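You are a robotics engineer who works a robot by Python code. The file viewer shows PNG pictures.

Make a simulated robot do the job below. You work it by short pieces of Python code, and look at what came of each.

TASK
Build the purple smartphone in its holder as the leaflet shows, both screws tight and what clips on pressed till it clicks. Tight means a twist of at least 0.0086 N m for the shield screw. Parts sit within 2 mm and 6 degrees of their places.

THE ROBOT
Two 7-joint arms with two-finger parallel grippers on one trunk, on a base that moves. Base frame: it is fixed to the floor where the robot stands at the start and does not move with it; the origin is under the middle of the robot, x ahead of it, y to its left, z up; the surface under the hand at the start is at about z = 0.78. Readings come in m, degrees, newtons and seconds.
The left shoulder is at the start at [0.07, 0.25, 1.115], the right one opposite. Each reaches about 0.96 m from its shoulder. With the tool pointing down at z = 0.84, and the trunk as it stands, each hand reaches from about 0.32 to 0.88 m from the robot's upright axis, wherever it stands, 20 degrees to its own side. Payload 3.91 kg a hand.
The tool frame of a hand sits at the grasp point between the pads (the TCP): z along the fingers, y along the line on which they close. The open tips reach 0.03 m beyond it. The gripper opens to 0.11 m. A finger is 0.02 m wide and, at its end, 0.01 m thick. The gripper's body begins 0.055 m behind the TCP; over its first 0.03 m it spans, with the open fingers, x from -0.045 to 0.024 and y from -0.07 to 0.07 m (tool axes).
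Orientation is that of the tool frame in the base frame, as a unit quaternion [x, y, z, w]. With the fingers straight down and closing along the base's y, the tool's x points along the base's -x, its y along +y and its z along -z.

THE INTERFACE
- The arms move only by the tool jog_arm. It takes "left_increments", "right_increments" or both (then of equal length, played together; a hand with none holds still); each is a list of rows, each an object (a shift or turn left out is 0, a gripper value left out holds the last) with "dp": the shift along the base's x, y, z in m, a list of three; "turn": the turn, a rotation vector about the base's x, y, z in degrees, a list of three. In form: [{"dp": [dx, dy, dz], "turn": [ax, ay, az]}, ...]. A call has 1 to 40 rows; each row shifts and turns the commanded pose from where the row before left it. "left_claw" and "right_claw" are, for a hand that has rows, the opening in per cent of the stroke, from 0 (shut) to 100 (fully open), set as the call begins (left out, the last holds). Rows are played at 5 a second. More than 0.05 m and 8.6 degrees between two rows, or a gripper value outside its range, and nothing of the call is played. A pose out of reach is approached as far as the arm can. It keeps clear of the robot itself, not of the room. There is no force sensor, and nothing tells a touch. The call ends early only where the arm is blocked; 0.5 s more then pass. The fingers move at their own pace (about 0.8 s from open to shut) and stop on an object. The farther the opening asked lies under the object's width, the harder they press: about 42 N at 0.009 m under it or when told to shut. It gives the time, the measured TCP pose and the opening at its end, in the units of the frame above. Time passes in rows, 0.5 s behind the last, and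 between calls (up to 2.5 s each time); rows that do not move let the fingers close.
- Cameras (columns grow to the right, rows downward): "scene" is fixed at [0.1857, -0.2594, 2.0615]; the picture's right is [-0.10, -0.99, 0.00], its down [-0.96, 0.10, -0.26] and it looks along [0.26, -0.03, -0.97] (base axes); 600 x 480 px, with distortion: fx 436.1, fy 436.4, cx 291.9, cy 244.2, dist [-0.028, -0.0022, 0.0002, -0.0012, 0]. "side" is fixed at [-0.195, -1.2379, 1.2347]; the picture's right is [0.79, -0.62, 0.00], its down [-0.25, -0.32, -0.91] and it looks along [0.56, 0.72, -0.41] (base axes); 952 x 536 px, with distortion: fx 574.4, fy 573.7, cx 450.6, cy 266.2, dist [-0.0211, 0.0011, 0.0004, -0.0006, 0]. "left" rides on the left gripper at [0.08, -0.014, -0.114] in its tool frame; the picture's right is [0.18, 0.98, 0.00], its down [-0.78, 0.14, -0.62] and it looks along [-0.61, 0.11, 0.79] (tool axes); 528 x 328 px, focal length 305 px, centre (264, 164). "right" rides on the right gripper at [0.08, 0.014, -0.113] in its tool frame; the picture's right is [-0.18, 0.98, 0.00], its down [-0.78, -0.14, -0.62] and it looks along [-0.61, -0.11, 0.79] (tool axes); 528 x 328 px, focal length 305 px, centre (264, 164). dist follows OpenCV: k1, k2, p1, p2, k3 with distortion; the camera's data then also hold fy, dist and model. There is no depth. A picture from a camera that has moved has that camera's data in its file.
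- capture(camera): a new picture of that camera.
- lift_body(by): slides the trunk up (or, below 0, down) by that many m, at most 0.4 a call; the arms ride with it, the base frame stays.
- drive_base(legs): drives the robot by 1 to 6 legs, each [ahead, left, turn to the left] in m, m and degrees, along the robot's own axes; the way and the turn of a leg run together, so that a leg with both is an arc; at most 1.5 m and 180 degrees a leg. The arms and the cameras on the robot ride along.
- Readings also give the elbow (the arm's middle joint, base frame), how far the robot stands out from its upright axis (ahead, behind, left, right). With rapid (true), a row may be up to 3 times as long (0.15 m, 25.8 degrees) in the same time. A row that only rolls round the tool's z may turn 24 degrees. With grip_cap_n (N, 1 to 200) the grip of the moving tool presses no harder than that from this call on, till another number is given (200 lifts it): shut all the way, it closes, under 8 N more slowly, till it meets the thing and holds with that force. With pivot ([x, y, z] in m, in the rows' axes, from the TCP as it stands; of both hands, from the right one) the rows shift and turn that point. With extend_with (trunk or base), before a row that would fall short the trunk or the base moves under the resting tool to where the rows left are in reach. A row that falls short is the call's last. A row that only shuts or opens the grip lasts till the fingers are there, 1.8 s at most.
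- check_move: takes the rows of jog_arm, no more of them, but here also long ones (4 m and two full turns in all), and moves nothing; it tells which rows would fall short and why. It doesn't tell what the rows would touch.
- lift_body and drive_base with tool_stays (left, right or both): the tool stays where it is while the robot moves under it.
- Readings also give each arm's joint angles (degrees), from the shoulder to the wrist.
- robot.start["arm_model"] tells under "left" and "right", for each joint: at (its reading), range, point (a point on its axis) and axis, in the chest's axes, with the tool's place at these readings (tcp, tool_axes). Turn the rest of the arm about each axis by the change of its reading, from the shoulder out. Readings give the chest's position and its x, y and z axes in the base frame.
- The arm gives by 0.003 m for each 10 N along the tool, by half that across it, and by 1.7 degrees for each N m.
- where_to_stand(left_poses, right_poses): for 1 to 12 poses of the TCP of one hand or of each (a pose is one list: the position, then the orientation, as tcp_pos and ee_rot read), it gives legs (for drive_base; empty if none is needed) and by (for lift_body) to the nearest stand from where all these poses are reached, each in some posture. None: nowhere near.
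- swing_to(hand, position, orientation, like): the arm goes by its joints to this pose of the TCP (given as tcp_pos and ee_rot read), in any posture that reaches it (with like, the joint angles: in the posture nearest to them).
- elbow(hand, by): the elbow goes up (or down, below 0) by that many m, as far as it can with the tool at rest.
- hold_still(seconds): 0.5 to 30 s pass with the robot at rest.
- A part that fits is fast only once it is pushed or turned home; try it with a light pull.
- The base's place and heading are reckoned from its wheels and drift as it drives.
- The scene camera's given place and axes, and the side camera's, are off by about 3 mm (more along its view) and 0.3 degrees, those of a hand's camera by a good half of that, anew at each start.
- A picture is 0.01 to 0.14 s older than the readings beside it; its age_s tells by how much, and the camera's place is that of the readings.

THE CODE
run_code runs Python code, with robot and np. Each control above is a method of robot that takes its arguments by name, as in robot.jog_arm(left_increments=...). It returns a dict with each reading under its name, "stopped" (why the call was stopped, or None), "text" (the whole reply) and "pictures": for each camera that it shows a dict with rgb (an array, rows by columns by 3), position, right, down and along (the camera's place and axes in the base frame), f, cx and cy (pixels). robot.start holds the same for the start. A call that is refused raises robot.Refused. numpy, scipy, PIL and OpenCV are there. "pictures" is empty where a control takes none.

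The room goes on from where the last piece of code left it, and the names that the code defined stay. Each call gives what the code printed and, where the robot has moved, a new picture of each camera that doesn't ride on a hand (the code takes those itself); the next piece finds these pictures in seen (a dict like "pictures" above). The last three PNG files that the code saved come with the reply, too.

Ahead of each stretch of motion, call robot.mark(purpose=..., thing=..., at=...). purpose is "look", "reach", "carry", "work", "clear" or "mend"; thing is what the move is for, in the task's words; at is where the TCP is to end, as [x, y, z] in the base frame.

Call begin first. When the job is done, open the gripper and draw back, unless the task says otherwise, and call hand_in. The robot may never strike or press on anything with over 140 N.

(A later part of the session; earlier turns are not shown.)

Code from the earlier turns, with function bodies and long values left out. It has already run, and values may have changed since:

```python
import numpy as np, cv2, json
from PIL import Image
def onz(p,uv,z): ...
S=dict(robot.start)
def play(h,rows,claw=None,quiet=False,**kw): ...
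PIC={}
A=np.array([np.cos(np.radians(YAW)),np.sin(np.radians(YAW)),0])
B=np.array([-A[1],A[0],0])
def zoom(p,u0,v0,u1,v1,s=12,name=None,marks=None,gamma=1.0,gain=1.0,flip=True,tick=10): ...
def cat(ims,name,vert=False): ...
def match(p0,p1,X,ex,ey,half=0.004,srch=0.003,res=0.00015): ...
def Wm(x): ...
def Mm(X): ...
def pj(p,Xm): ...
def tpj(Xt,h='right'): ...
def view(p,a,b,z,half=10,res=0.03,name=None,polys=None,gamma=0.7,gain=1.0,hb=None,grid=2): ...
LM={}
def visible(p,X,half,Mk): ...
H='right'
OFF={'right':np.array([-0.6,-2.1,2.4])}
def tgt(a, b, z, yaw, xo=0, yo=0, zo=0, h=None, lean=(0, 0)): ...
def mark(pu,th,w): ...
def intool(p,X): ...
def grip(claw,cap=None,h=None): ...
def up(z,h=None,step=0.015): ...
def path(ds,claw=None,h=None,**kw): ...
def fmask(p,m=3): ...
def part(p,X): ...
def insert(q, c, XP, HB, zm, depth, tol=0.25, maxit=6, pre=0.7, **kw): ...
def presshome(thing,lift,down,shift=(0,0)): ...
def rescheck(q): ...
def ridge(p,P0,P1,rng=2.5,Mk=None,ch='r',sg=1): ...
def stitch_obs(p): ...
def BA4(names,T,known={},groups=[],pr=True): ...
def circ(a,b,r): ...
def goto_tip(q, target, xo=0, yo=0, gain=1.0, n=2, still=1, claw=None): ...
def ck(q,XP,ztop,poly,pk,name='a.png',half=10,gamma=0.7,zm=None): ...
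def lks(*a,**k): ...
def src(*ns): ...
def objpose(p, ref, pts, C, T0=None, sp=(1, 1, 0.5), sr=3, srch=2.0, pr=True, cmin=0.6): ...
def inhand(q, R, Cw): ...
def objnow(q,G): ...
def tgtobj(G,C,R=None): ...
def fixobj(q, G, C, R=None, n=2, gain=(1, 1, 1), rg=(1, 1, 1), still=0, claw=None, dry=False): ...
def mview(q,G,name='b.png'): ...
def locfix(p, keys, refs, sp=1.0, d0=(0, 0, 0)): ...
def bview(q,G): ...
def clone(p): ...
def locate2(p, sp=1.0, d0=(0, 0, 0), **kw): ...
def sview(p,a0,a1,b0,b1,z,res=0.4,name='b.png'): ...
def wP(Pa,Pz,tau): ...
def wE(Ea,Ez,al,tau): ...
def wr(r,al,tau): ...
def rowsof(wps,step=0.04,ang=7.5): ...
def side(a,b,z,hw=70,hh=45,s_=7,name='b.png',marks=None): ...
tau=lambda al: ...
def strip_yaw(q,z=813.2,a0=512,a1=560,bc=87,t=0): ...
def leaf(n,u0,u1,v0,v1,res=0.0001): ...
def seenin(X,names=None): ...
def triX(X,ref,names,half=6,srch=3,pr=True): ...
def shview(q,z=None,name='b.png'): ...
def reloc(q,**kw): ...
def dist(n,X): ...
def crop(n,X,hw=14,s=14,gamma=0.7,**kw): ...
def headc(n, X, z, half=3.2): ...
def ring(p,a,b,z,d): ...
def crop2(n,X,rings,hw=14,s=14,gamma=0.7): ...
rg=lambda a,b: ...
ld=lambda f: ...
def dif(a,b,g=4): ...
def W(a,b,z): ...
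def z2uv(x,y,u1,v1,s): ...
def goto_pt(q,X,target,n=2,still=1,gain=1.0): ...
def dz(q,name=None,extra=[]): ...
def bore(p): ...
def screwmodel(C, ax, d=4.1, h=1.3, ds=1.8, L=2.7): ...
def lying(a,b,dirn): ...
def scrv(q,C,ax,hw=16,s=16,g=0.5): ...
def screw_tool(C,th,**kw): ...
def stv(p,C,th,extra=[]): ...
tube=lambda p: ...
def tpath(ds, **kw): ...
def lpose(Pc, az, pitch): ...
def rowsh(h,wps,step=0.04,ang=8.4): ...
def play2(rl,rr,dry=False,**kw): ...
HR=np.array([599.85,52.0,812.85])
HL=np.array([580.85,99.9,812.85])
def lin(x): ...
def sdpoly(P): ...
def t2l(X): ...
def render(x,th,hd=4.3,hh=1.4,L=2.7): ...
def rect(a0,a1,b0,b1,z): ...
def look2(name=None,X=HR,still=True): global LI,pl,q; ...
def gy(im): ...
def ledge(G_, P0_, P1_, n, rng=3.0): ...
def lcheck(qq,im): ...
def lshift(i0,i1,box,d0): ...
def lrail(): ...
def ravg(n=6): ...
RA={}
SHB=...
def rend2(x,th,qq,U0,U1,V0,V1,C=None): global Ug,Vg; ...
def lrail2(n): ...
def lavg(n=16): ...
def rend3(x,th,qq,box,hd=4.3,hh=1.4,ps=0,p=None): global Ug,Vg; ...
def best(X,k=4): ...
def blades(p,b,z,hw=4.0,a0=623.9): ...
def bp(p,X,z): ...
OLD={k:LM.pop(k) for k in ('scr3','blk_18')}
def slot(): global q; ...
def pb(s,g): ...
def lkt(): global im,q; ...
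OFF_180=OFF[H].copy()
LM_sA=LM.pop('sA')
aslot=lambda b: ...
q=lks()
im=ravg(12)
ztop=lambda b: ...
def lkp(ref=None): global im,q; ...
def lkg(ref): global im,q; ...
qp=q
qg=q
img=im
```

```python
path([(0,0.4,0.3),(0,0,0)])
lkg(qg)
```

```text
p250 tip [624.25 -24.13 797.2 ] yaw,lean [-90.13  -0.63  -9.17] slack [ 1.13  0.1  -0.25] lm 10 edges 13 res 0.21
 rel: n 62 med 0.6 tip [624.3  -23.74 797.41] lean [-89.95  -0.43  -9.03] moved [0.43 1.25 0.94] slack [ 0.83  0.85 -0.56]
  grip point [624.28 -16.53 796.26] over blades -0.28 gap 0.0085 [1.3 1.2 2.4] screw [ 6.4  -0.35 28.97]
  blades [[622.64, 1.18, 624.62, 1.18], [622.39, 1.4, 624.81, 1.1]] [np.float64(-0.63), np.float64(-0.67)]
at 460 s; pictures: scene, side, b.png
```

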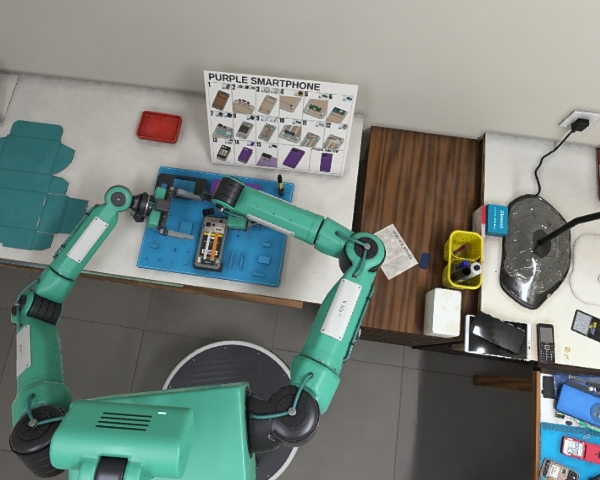

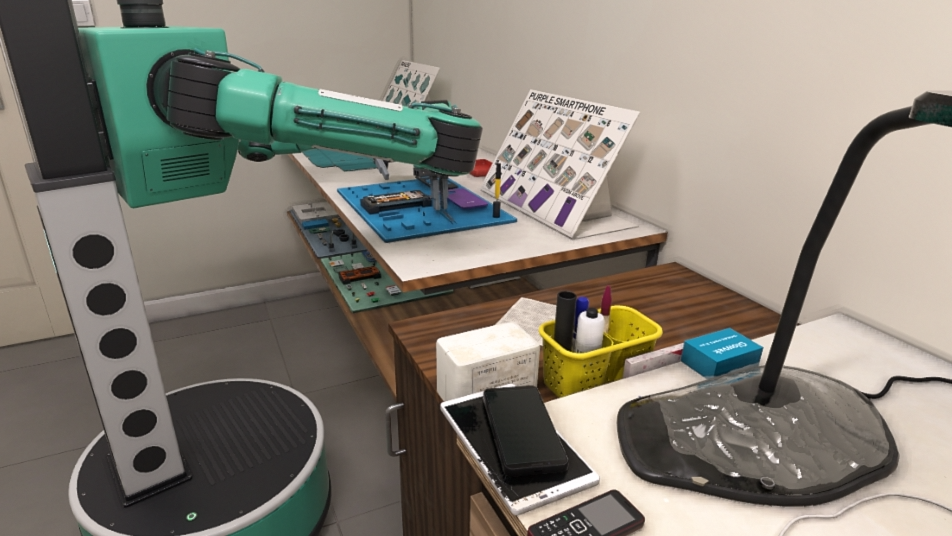

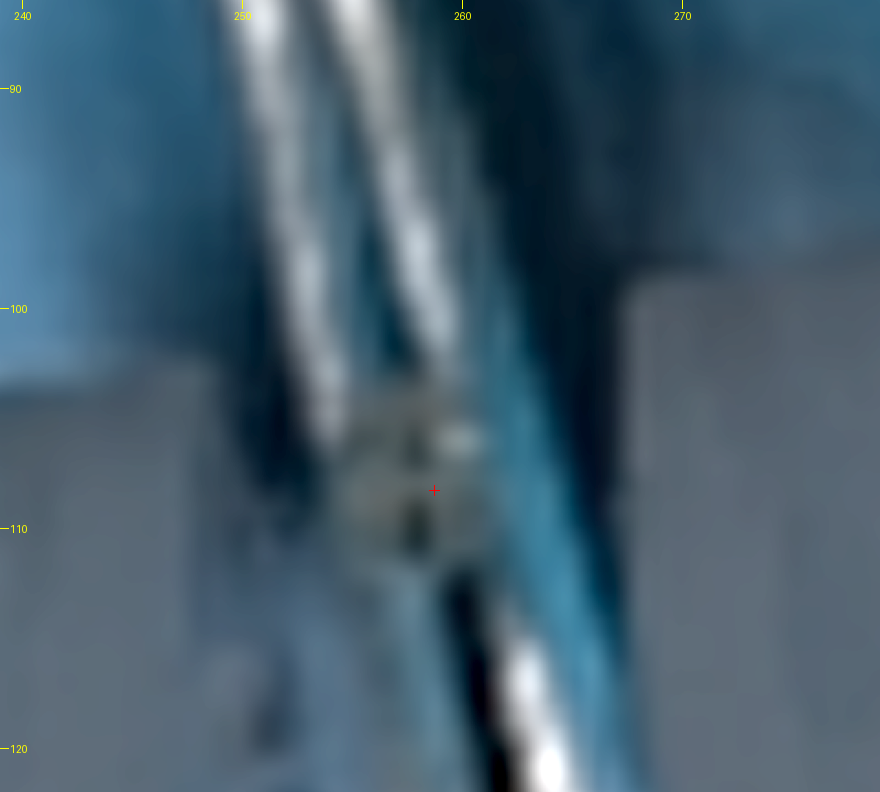

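```python
path([(-0.55,0,0.25),(0,0,0)])
SA5=Mm(onz(q,np.array([257.7,108.0]),(ztop(-17.3)+0.8)/1000)); print(SA5)
lkg(qg)
```

```text
[623.4428 -16.9779 797.3988]
  p251 tip [623.28 -24.14 797.41] yaw,lean [-90.06  -0.51  -9.05] slack [ 0.71  0.09 -0.29] lm 10 edges 13 res 0.28
 rel: n 62 med 0.73 tip [623.24 -23.89 797.45] lean [-89.95  -0.43  -9.02] moved [-0.63  1.09  0.98] slack [ 0.32  0.69 -0.77]
  grip point [623.22 -16.68 796.3 ] over blades -0.26 gap 0.0085 [-0.3  0.2  2. ] screw [ 6.84  0.21 28.96]
  blades [[622.61, 1.28, 624.59, 1.22], [622.34, 1.16, 624.76, 1.08]] [np.float64(0.39), np.float64(0.33)]
at 461 s; pictures: scene, side, b.png
```

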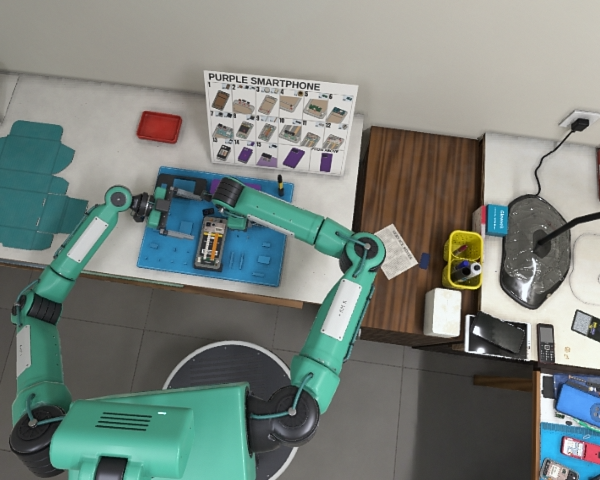

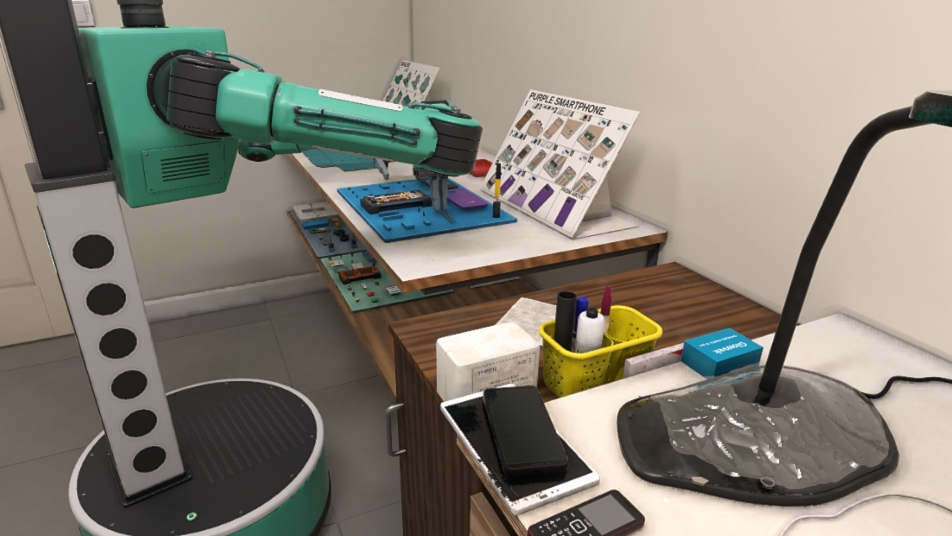

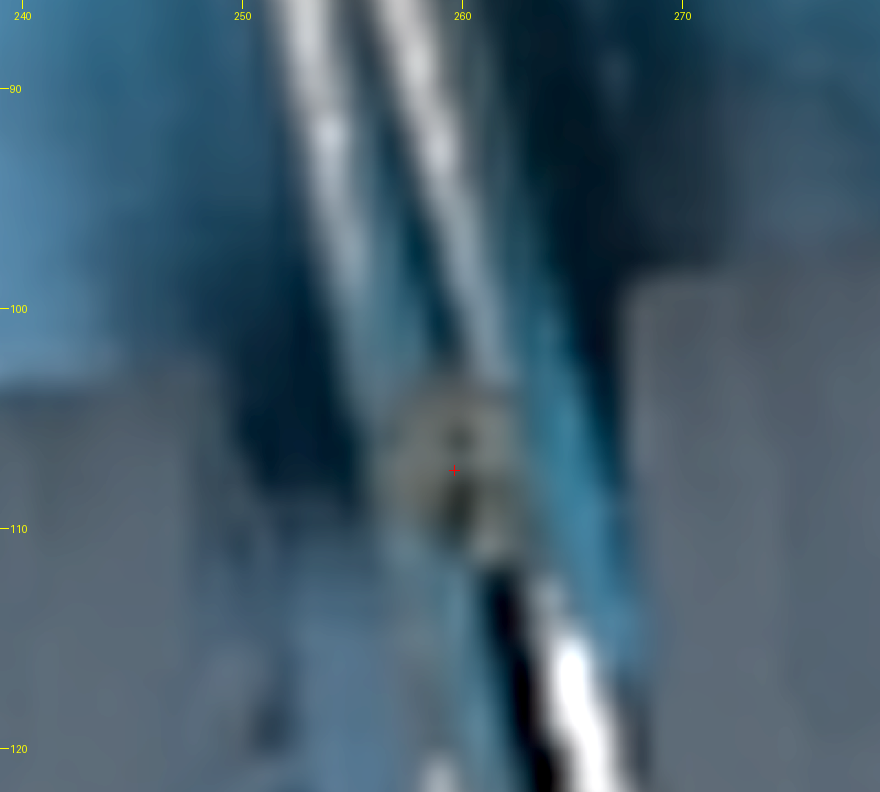

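```python
qp=q
grip(3.4,2)
lkg(qp); img=im
path([(0,0,0.8),(0,0,1.0),(0,0,1.4),(0,0,0)])
lkg(qp)
cat([zoom(x,225,40,285,125,s=8,flip=False,gamma=0.8,gain=1.2) for x in (img,im)],'a.png')
```

```text
gap 0.0039 t 461.6
  p252 tip [623.29 -24.01 797.51] yaw,lean [-90.02  -0.28  -9.04] slack [ 0.73  0.21 -0.19] lm 10 edges 13 res 0.26
 rel: n 77 med 0.82 tip [623.2  -23.76 797.56] lean [-89.92  -0.24  -8.9 ] moved [-0.03  0.13  0.11] slack [-0.03  0.13  0.11]
  grip point [623.19 -16.55 796.42] over blades -0.13 gap 0.0039 [-0.4  0.2  2.1] screw [ 6.72  0.25 29.1 ]
  blades [[622.53, 1.24, 624.41, 1.3], [622.23, 1.16, 624.58, 1.08]] [np.float64(0.3), np.float64(0.23)]
  p253 tip [623.12 -25.   801.24] yaw,lean [-90.08  -0.36  -9.09] slack [ 0.56 -0.78  0.34] lm 10 edges 12 res 0.19
 rel: n 76 med 1.66 tip [623.15 -24.67 801.41] lean [-89.95  -0.24  -9.05] moved [-0.09 -0.78  3.96] slack [-0.09 -0.78  0.76]
  grip point [623.14 -17.46 800.26] over blades 3.65 gap 0.0039 [ 0.4 -2.7  2.8] screw [ 8.23  0.32 32.75]
  blades [[622.37, 1.24, 624.34, 1.24], [622.1, 1.26, 624.53, 1.14]] [np.float64(0.25), np.float64(0.21)]
at 464 s; pictures: scene, side, b.png, a.png
```

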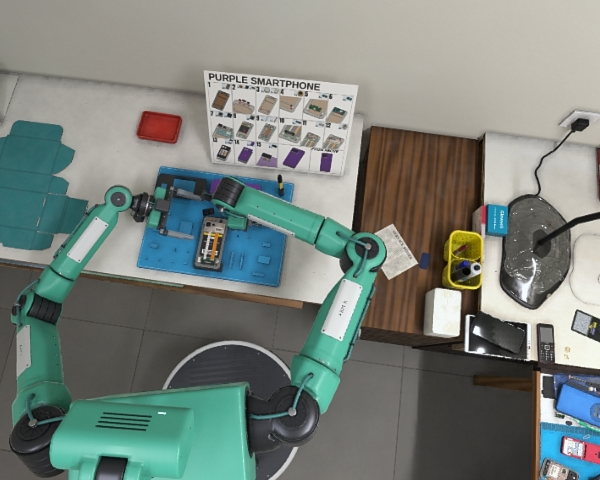

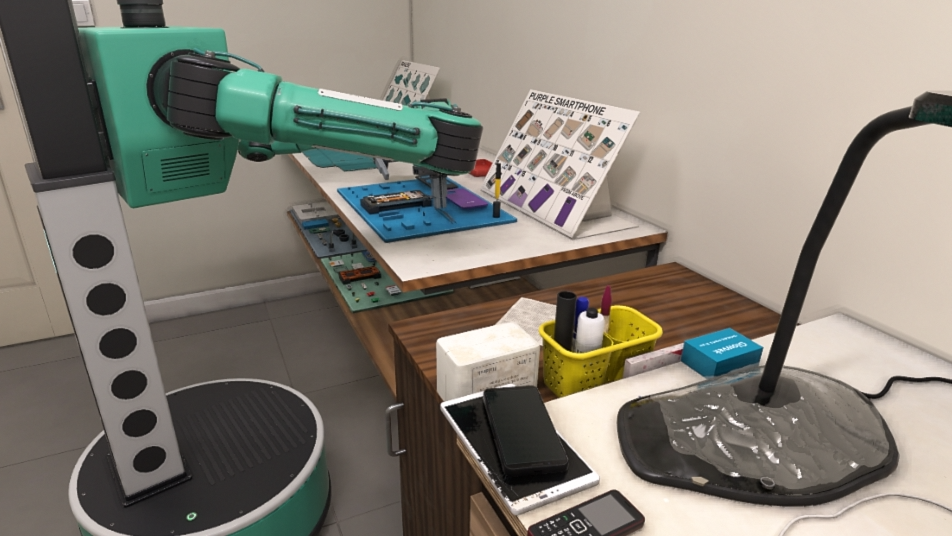

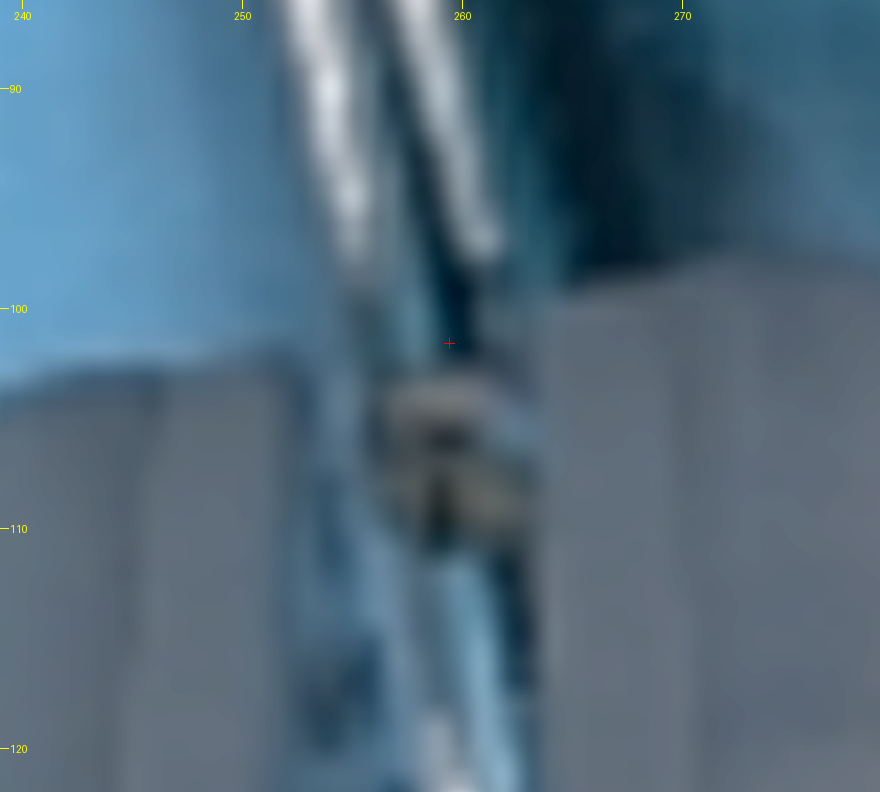

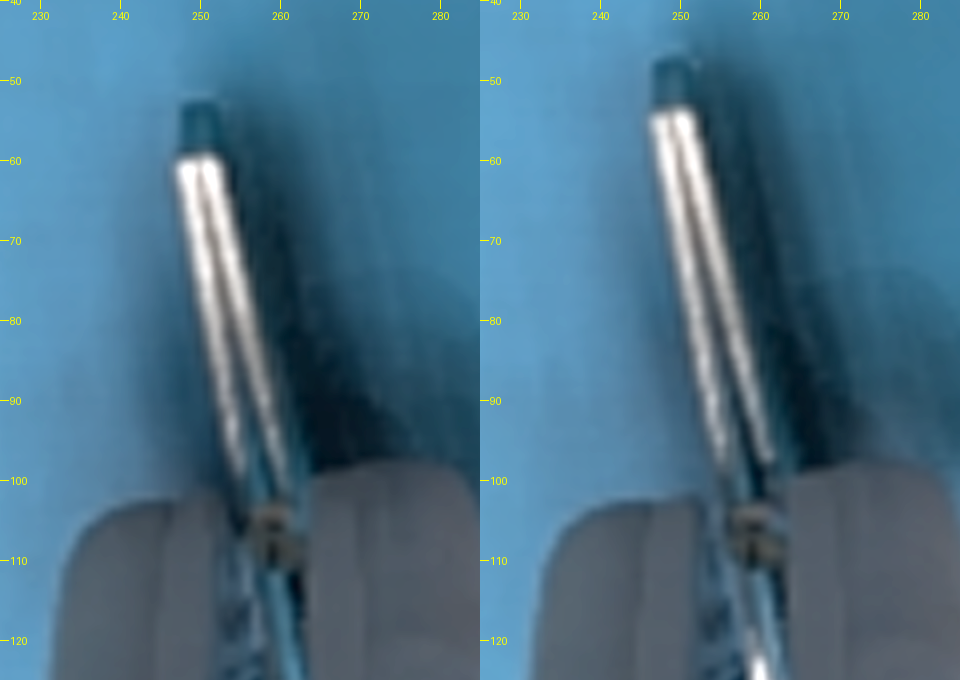

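```python
IMH=im; OFF[H]=np.array([0.9,-1.8,2.9])
for k in ('tA','tB','rc1','rc2','scr5','sA2','cc1','bk2','bk3'): OLD[k]=LM.pop(k)
LM['sA']=LM_sA; LM['scr3']=OLD['scr3']; LM['blk_18']=OLD['blk_18']
w=tgt(HR[0],HR[1]-0.4,818.6,-86,xo=6.8,lean=(0,-4.5))
w1=tgt(622,-12,812,-90,xo=6.8,lean=(0,-7.5)); w2=tgt(615,12,822,-89,xo=6.8,lean=(0,-6)); w3=tgt(601,47,822,-86,xo=6.8,lean=(0,-4.5))
mark('carry','screw',w)
rows=rowsh(H,[w1+(0.007,),w2+(0.014,),w3+(0.014,),w+(0.004,)]); print(robot.check_move(right_increments=rows)['text'][:200])
play(H,rows)
q=lks(sp=1.0); pl=lavg(); PIC['l7']=pl; im=ravg(12)
print(intool(q,HR).round(2),S['right_finger_gap'])
cat([zoom(pl,251,51,279,79,s=18,gamma=0.8),zoom(im,245,90,273,118,s=18,flip=False,gamma=0.7,gain=1.3,marks=[ring(q,*HR,2.2)])],'a.png')
```

```text
every row is in reach
right t 465.8 pos [ 0.5938 -0.0955  0.8489] err mm [-0.  -0.1  2.8] rot err [-0.07  0.28 -0.2 ] gap 0.0039 stopped None
  p254 tip [599.62  45.34 820.08] yaw,lean [-86.18  -0.21  -5.29] slack [-0.7   0.5   0.95] lm 18 edges 29 res 0.47
[ 7.27  0.74 36.58] 0.0039
at 466 s; pictures: scene, side, a.png
```

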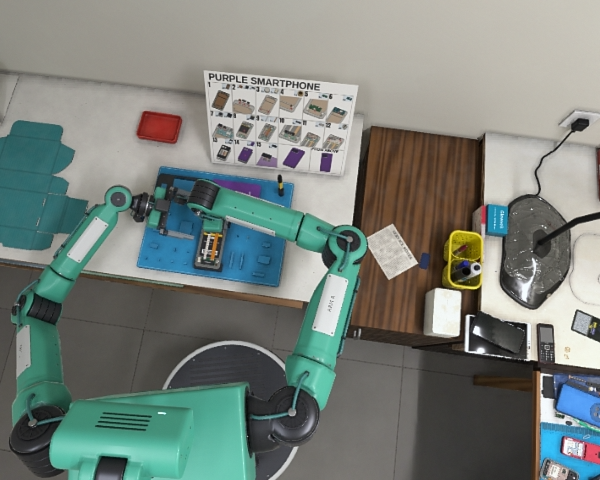

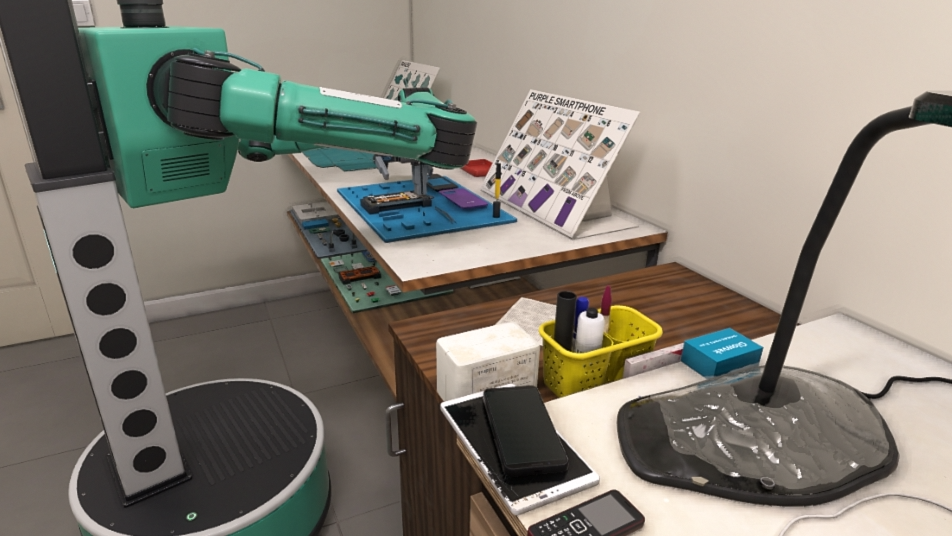

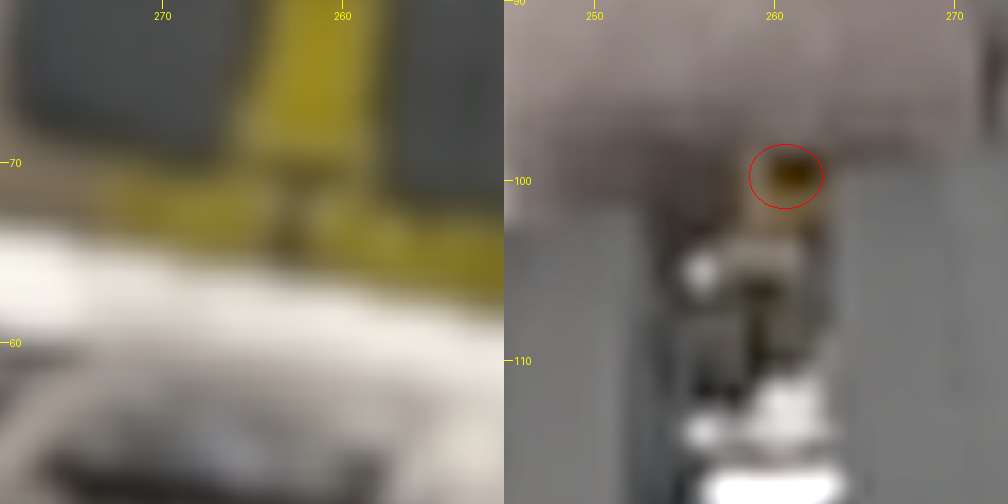

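```python
def shoff(q):
    o=[]
    for k,(X,ref,hf) in SHB.items():
        if not visible(q,X,hf,fmask(q,2)): continue
        Y,c=match(PIC[ref],q,Wm(X),-B,-A,hf/1000,0.002,0.0001)
        if c>0.7: o.append((Mm(Y)-X)[:2])
    return np.mean(o,0).round(2) if o else None
print('shield',shoff(q))
def smodel(C,th): 
    ax=np.array([-np.cos(np.radians(th)),0,np.sin(np.radians(th))]); return [tpj(r_,H) for r_ in screwmodel(C,ax,4.0,1.2,1.6,2.9)]
C=np.array([6.75,-0.05,29.2])
cat([zoom(x,249,97,270,118,s=16,flip=False,gamma=0.7,gain=1.5,marks=m) for x,m in ((IMH,None),(IMH,smodel(C,95)),(im,smodel(C,95)))],'a.png')
cat([view(q,HR[0],HR[1],812.55,half=4,res=0.02,grid=1),view(PIC['p214'],HL[0],HL[1],812.55,half=4,res=0.02,grid=1),view(PIC['p204'],HR[0],HR[1],812.55,half=4,res=0.02,grid=1)],'b.png')
pl5=PIC['l5']; sh=np.array([-2.16,2.0])
print(pj(pl,part(q,[6.75,0,29.2]))+sh,pj(pl,part(q,[7.05,0,32.7]))+sh,pj(pl,part(q,[10,0,30]))+sh,pj(pl,HR)+sh)
for v in range(72,60,-1): print(v,gy(pl['rgb'])[v,256:271].round().astype(int))
```

```text
shield [ 0.34 -0.6 ]
[262.6643  68.1996] [263.4163  63.2284] [262.963   66.2433] [265.2611  57.8785]
72 [ 53  53  67  91 102 107 108 108 107  98  77  58  53  52  50]
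71 [ 54  55  72  94 101 104 103 101 101  93  75  57  50  50  49]
70 [52 53 70 87 87 82 79 78 83 83 75 61 53 54 57]
69 [49 51 67 82 81 73 67 72 85 90 88 79 75 74 76]
68 [ 50  57  72  88  94  93  80  81  97 102  99  98  96  94  91]
67 [ 68  82  88  95 103 105  87  78  92 100 100 101 102  99  94]
66 [ 88 103 104  99 100  98  79  66  79  93  96  98 100 101 101]
65 [ 96 104 104  99  94  89  76  67  81  97 104 108 114 123 137]
64 [ 99 102 102 103 104 103 101 104 121 139 147 152 156 167 186]
63 [114 119 128 143 153 158 159 165 179 192 198 199 196 200 209]
62 [163 170 182 199 211 214 212 211 213 217 217 213 206 203 205]
61 [216 219 222 227 229 227 223 220 218 215 213 204 195 190 188]
at 466 s; pictures: a.png, b.png
```

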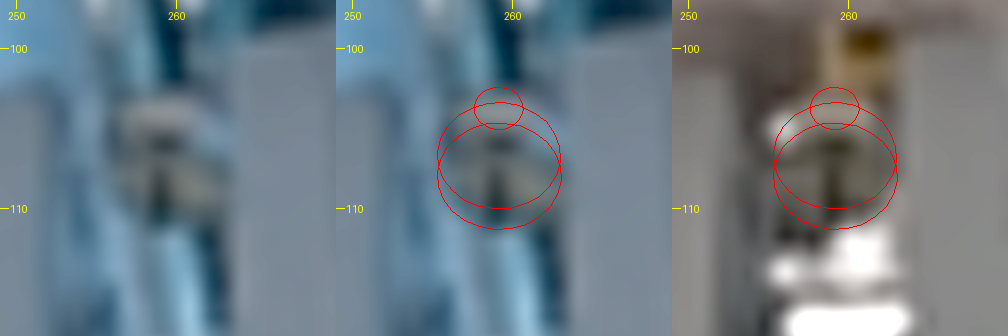

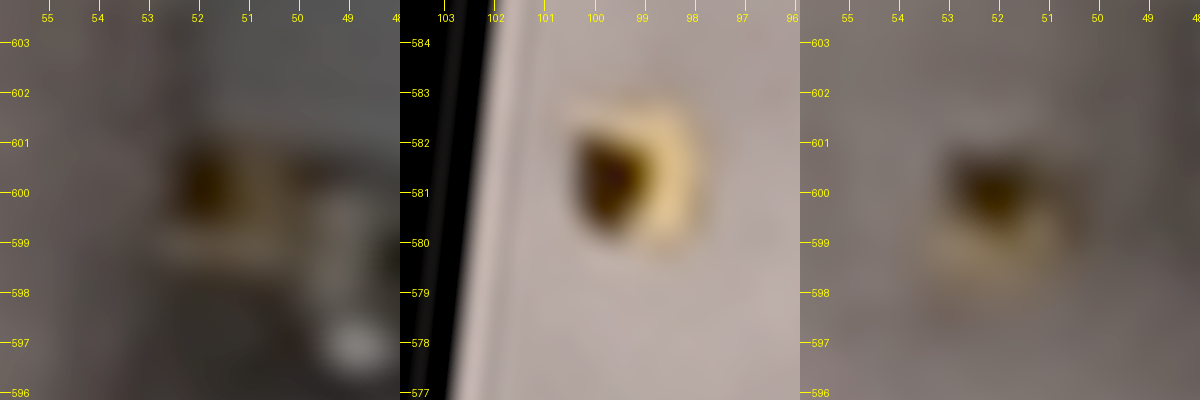

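```python
XH=intool(q,Mm(onz(q,np.array([259.2,107.3]),0.8210))); XTIP=intool(q,part(q,XH)-[0,0,3.45]); print(XH.round(2),XTIP.round(2),part(q,XTIP).round(2))
OFF[H]=OFF[H]+[-0.5,0.3,0.8]
def look3(X=HR):
    global q,pl,im
    q=lks(); pl=lavg(8); PIC['l_'+q['name']]=pl; im=ravg(8); RA[q['name']]=im
    print('  screw tip',part(q,XTIP).round(2),'gap',S['right_finger_gap'],'shield',shoff(q),'meas',(Mm(q['tcp'])-Mm(q['cmd'][0])).round(1))
    u,v=(pj(pl,X)+sh).round().astype(int)
    cat([zoom(pl,u-12,v-7,u+12,v+17,s=21,gamma=0.8,marks=[ring(pl,*X,2.2)+sh,pj(pl,part(q,XTIP))+sh]),zoom(im,247,94,271,118,s=21,flip=False,gamma=0.7,gain=1.3,marks=[ring(q,*X,1.6),tpj(XH)])],'a.png')
goto_pt(q,XTIP,[599.85,51.4,813.8],n=2)
look3()
```

```text
[ 7.21  0.05 28.41] [ 7.53  0.08 31.84] [599.19  52.65 817.55]
  move [ 0.66 -1.25 -3.75]
  p255 tip [600.64  44.22 816.5 ] yaw,lean [-86.2   -0.25  -5.36] slack [0.16 0.34 0.32] lm 18 edges 28 res 0.47
  screw tip [600.22  51.53 813.96] gap 0.0039 shield [ 0.36 -0.53] meas [0.3 0.2 2.6]
at 467 s; pictures: scene, side, a.png
```

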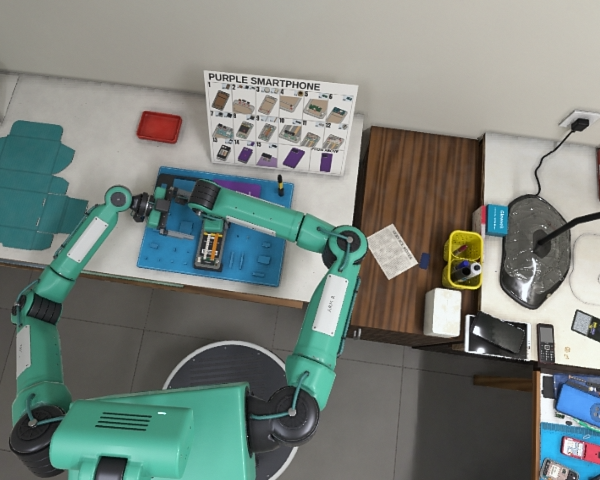

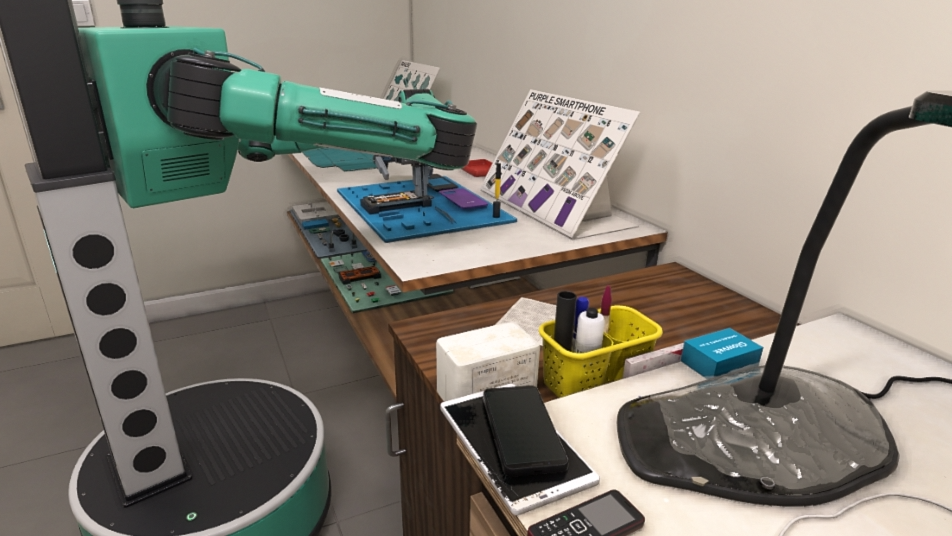

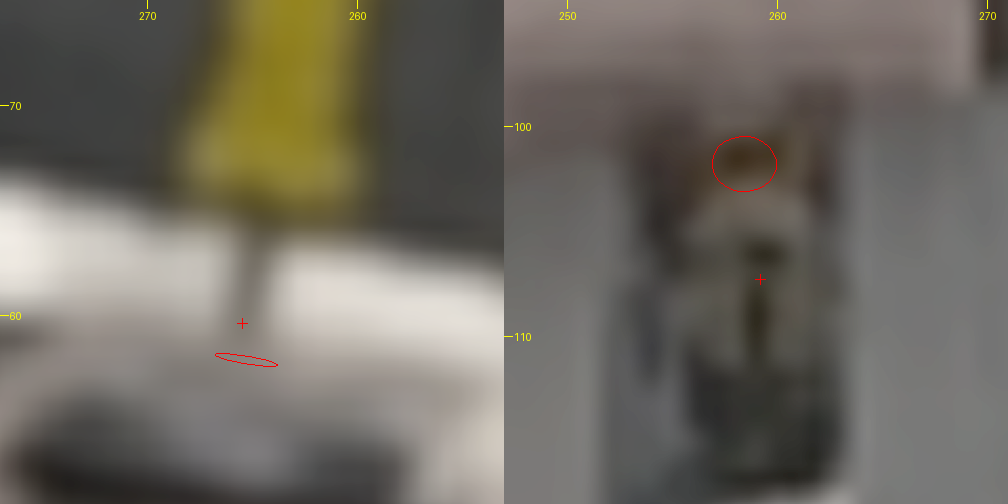

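```python
path([(-0.25,0,-0.4),(0,0,-0.5),(0,0,-0.5),(0,0,0)])
look3()
```

```text
p256 tip [600.33  43.82 815.13] yaw,lean [-86.16  -0.31  -5.34] slack [ 0.1  -0.07  0.35] lm 18 edges 28 res 0.42
  screw tip [599.9   51.13 812.59] gap 0.0039 shield [ 0.38 -0.55] meas [ 0.7 -0.6  4.2]
at 469 s; pictures: scene, side, a.png
```

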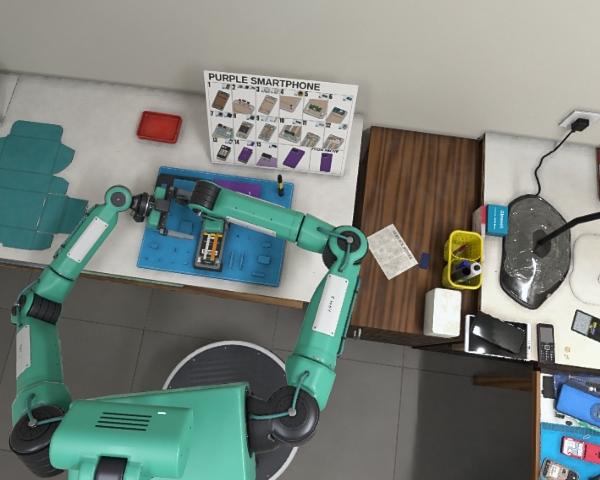

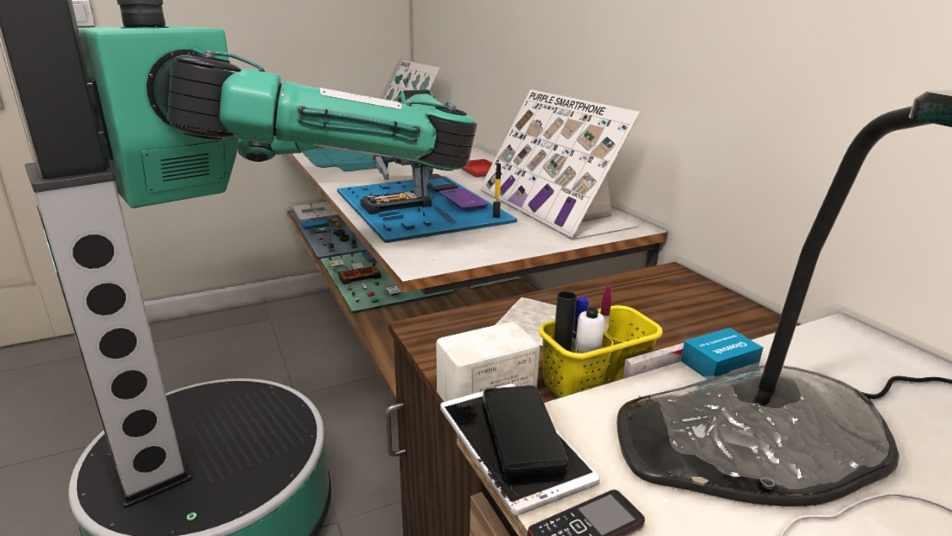

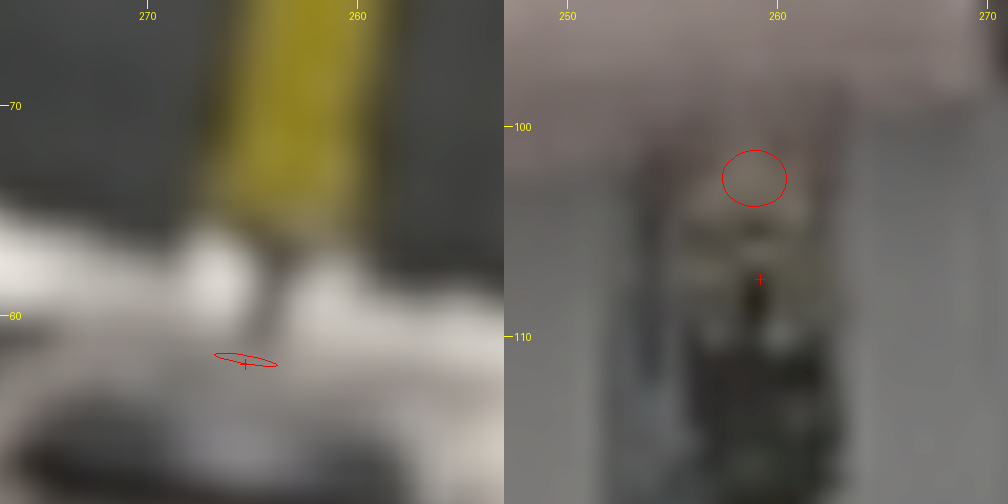

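```python
path([(0.1,0.45,-0.1),(0,0.15,-0.45),(0,0,0)])
look3()
cat([zoom(RA[n],249,97,270,118,s=16,flip=False,gamma=0.7,gain=1.6,marks=[tpj(XH)]) for n in ('p255','p256',q['name'])],'b.png')
```

```text
p257 tip [600.34  44.79 814.19] yaw,lean [-86.22  -0.32  -5.34] slack [ 0.    0.31 -0.04] lm 18 edges 29 res 0.43
  screw tip [599.91  52.1  811.65] gap 0.0039 shield [ 0.35 -0.31] meas [0.3 0.1 4.3]
at 470 s; pictures: scene, side, a.png, b.png
```

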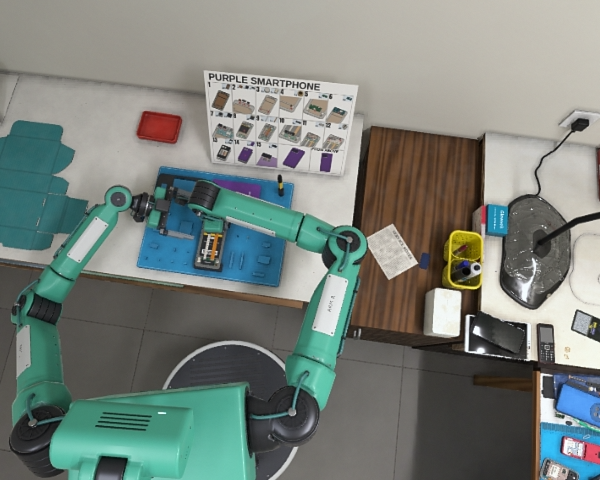

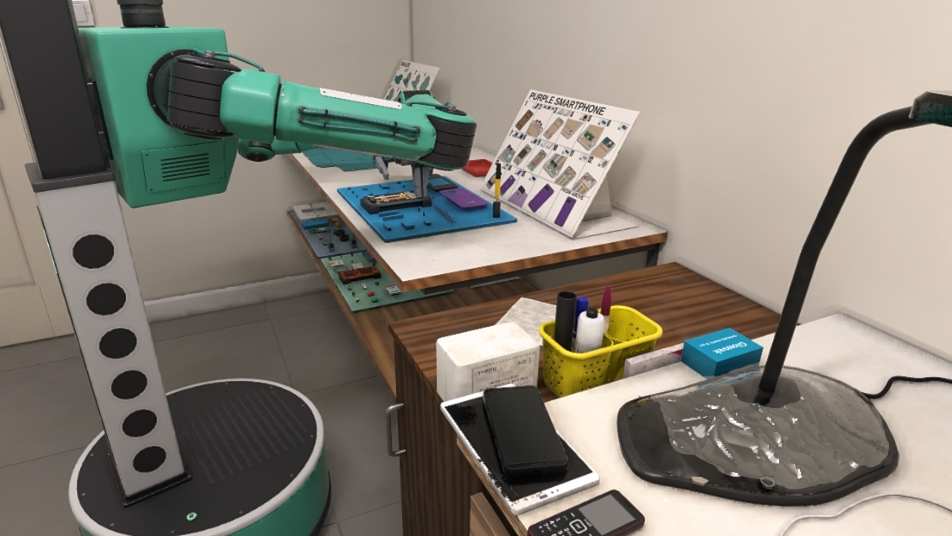

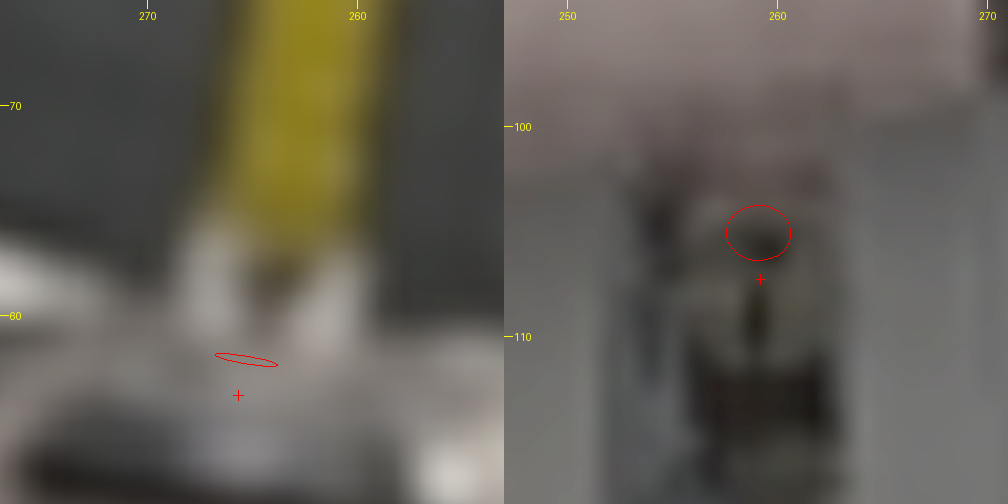

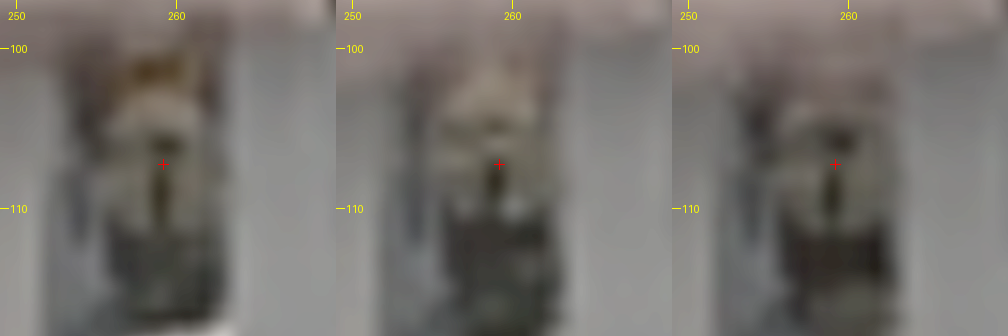

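```python
path([(0,0,-0.35),(0,0,-0.35),(0,0,0)])
look3()
cat([zoom(RA[n],249,97,270,118,s=16,flip=False,gamma=0.7,gain=1.6,marks=[tpj(XH)]) for n in ('p255','p257',q['name'])],'b.png')
cat([zoom(PIC['l_'+n],257,54,273,70,s=16,gamma=0.8) for n in ('p255','p256','p257',q['name'])],'c.png')
```

```text
p258 tip [600.33  44.76 814.15] yaw,lean [-86.23  -0.33  -5.33] slack [-0.    0.28  0.62] lm 18 edges 29 res 0.43
  screw tip [599.9   52.07 811.62] gap 0.0039 shield [ 0.36 -0.33] meas [0.3 0.1 5. ]
at 471 s; pictures: scene, side, a.png, b.png, c.png
```

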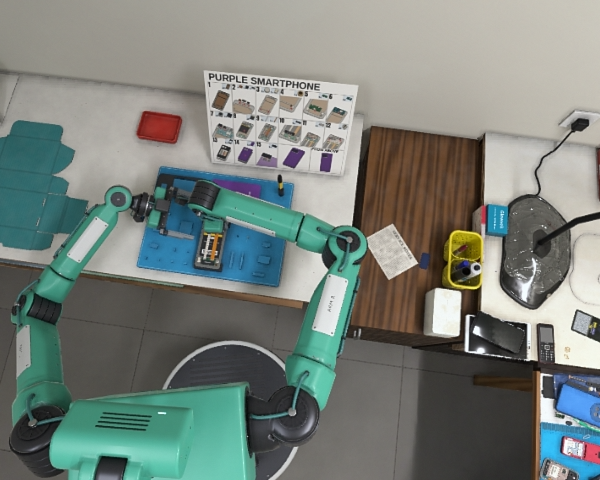

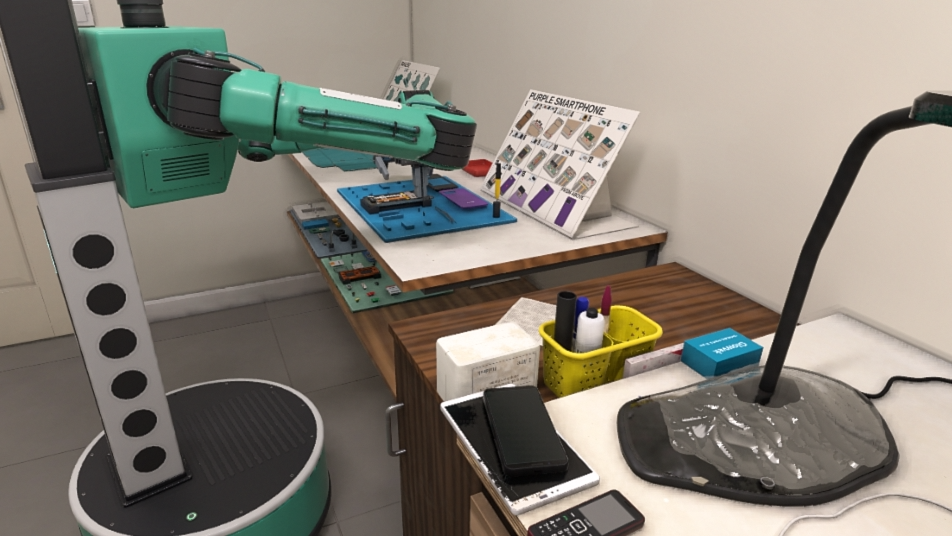

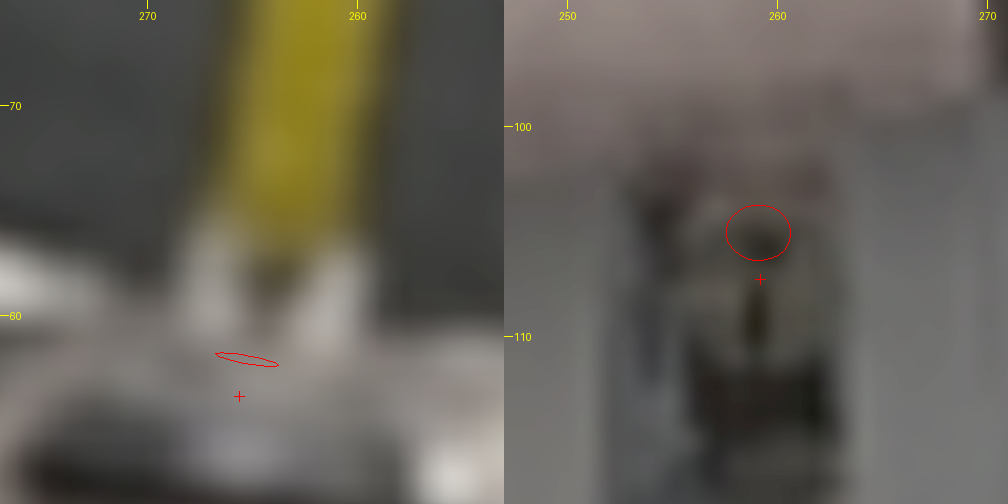

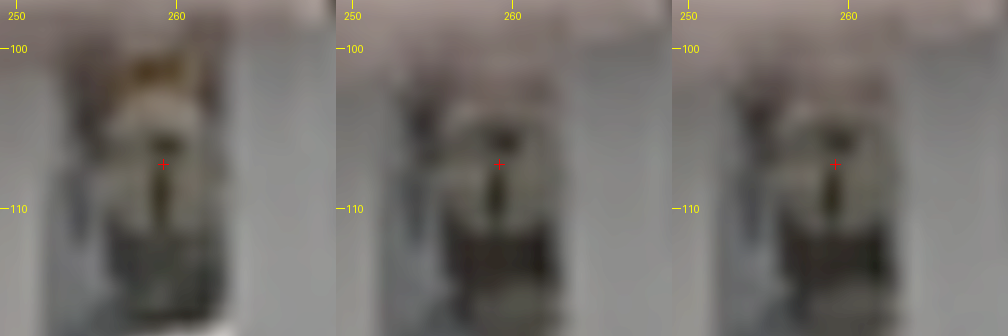

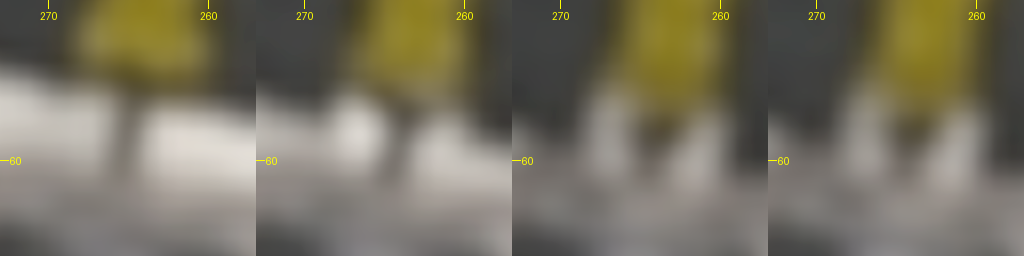

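```python
mark('clear','screw',up(830))
grip(7.5,5)
look3()
```

```text
gap 0.0078 t 472.0
  p259 tip [600.22  44.97 813.3 ] yaw,lean [-86.22  -0.39  -5.37] slack [-0.11  0.48 -0.23] lm 18 edges 28 res 0.4
  screw tip [599.79  52.28 810.76] gap 0.0078 shield [ 0.31 -0.28] meas [-1.   0.1  3.7]
at 473 s; pictures: scene, side, a.png
```

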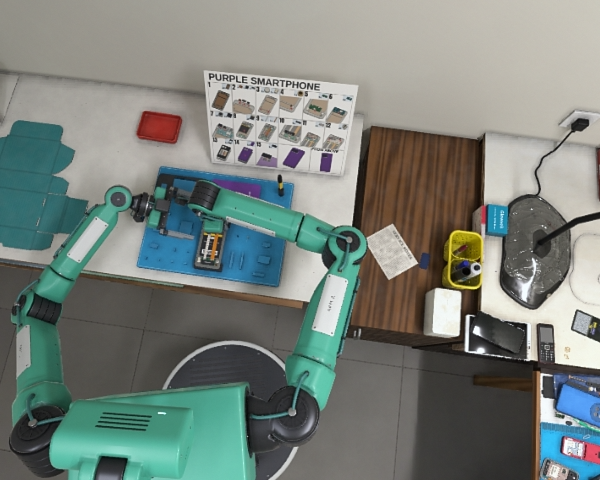

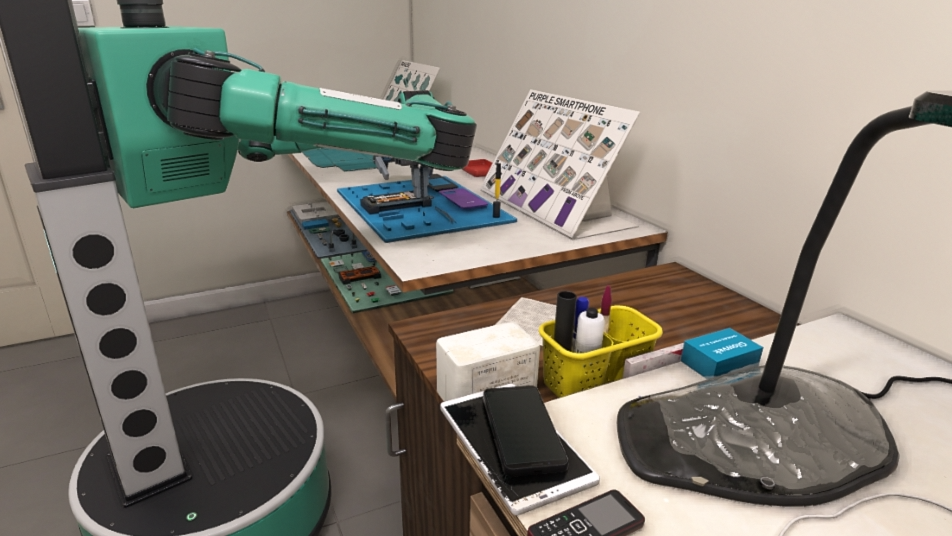

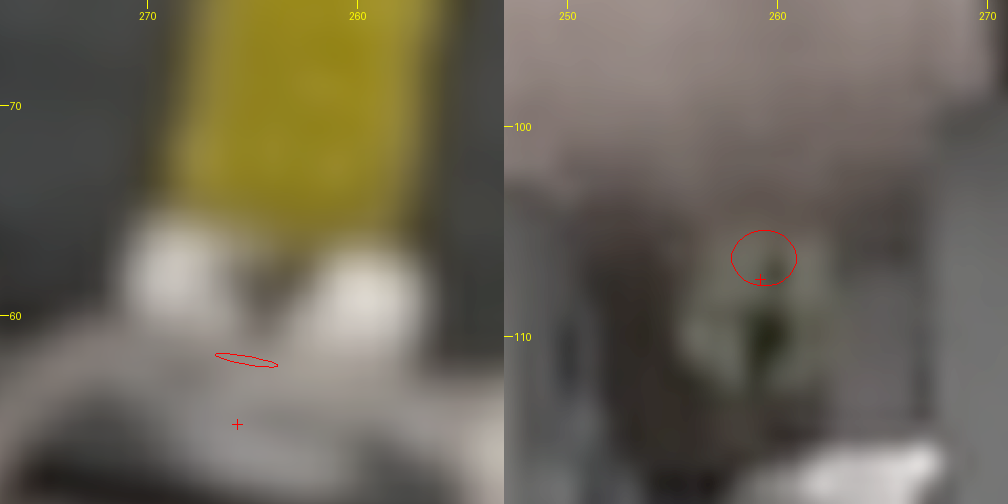

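```python
OFF_86=OFF[H].copy()
w0=up(821.0,step=0.004)
OFF[H]=OFF_180+[-0.3,-0.1,0.3]
SBX=np.array([579.0,-26.05,798.85])
w1=tgt(585,0,824,-140,xo=7.0); w=tgt(SBX[0],SBX[1],803.0,-180,xo=7.0)
mark('reach','screw',tgt(SBX[0],SBX[1],796.7,-180,xo=7.0))
rr=rowsh(H,[w0,w1+(0.02,),w+(0.012,)],ang=7.5); rl=[{'dp':(Wm([0,25,0])/5).tolist()}]*5
play2(rl,rr,dry=True); play2(rl,rr,grip_cap_n=30)
q=lks(sp=1.0); im=ravg(12); print([(k,np.round((Mm(onz(q,uv,X[2]/1000))-X)[:2],2)) for k,X,uv,c in q['lo']],intool(q,SBX).round(2),S['right_finger_gap'])
Image.fromarray(im).resize((1056,656),Image.BICUBIC).save('a.png')
zoom(im,243,88,275,116,s=24,flip=False,gamma=0.8,gain=1.1,name='b.png',marks=[pj(q,r_) for r_ in screwmodel(SBX,[0,0,-1],4.0,1.2,3.3,9.3)])
```

```text
16 every row is in reach
left t 476.2 err mm [-0.5  1.9  0.5] rot err [-0.23  0.34 -0.08] gap 0.1102 elbow [0.3717, 0.4152, 0.9011] stopped None
right t 476.2 err mm [-1.6 -1.5  2.9] rot err [ 0.5   0.29 -0.21] gap 0.0078 elbow [0.3693, -0.4877, 0.9974] stopped None
  p260 tip [571.38 -24.68 803.88] yaw,lean [-179.93   -0.26   -1.35] slack [-0.62  1.37  0.88] lm 5 edges 22 res 0.6
[('scr2', array([-1.32,  0.79])), ('lensS', array([ 0.59, -1.92])), ('earp', array([ 0.4 , -0.06])), ('fcam', array([ 0.19, -0.75])), ('blk_18', array([-0.9 ,  0.26]))] [ 7.64  1.26 35.02] 0.0078
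at 477 s; pictures: scene, side, a.png, b.png
```

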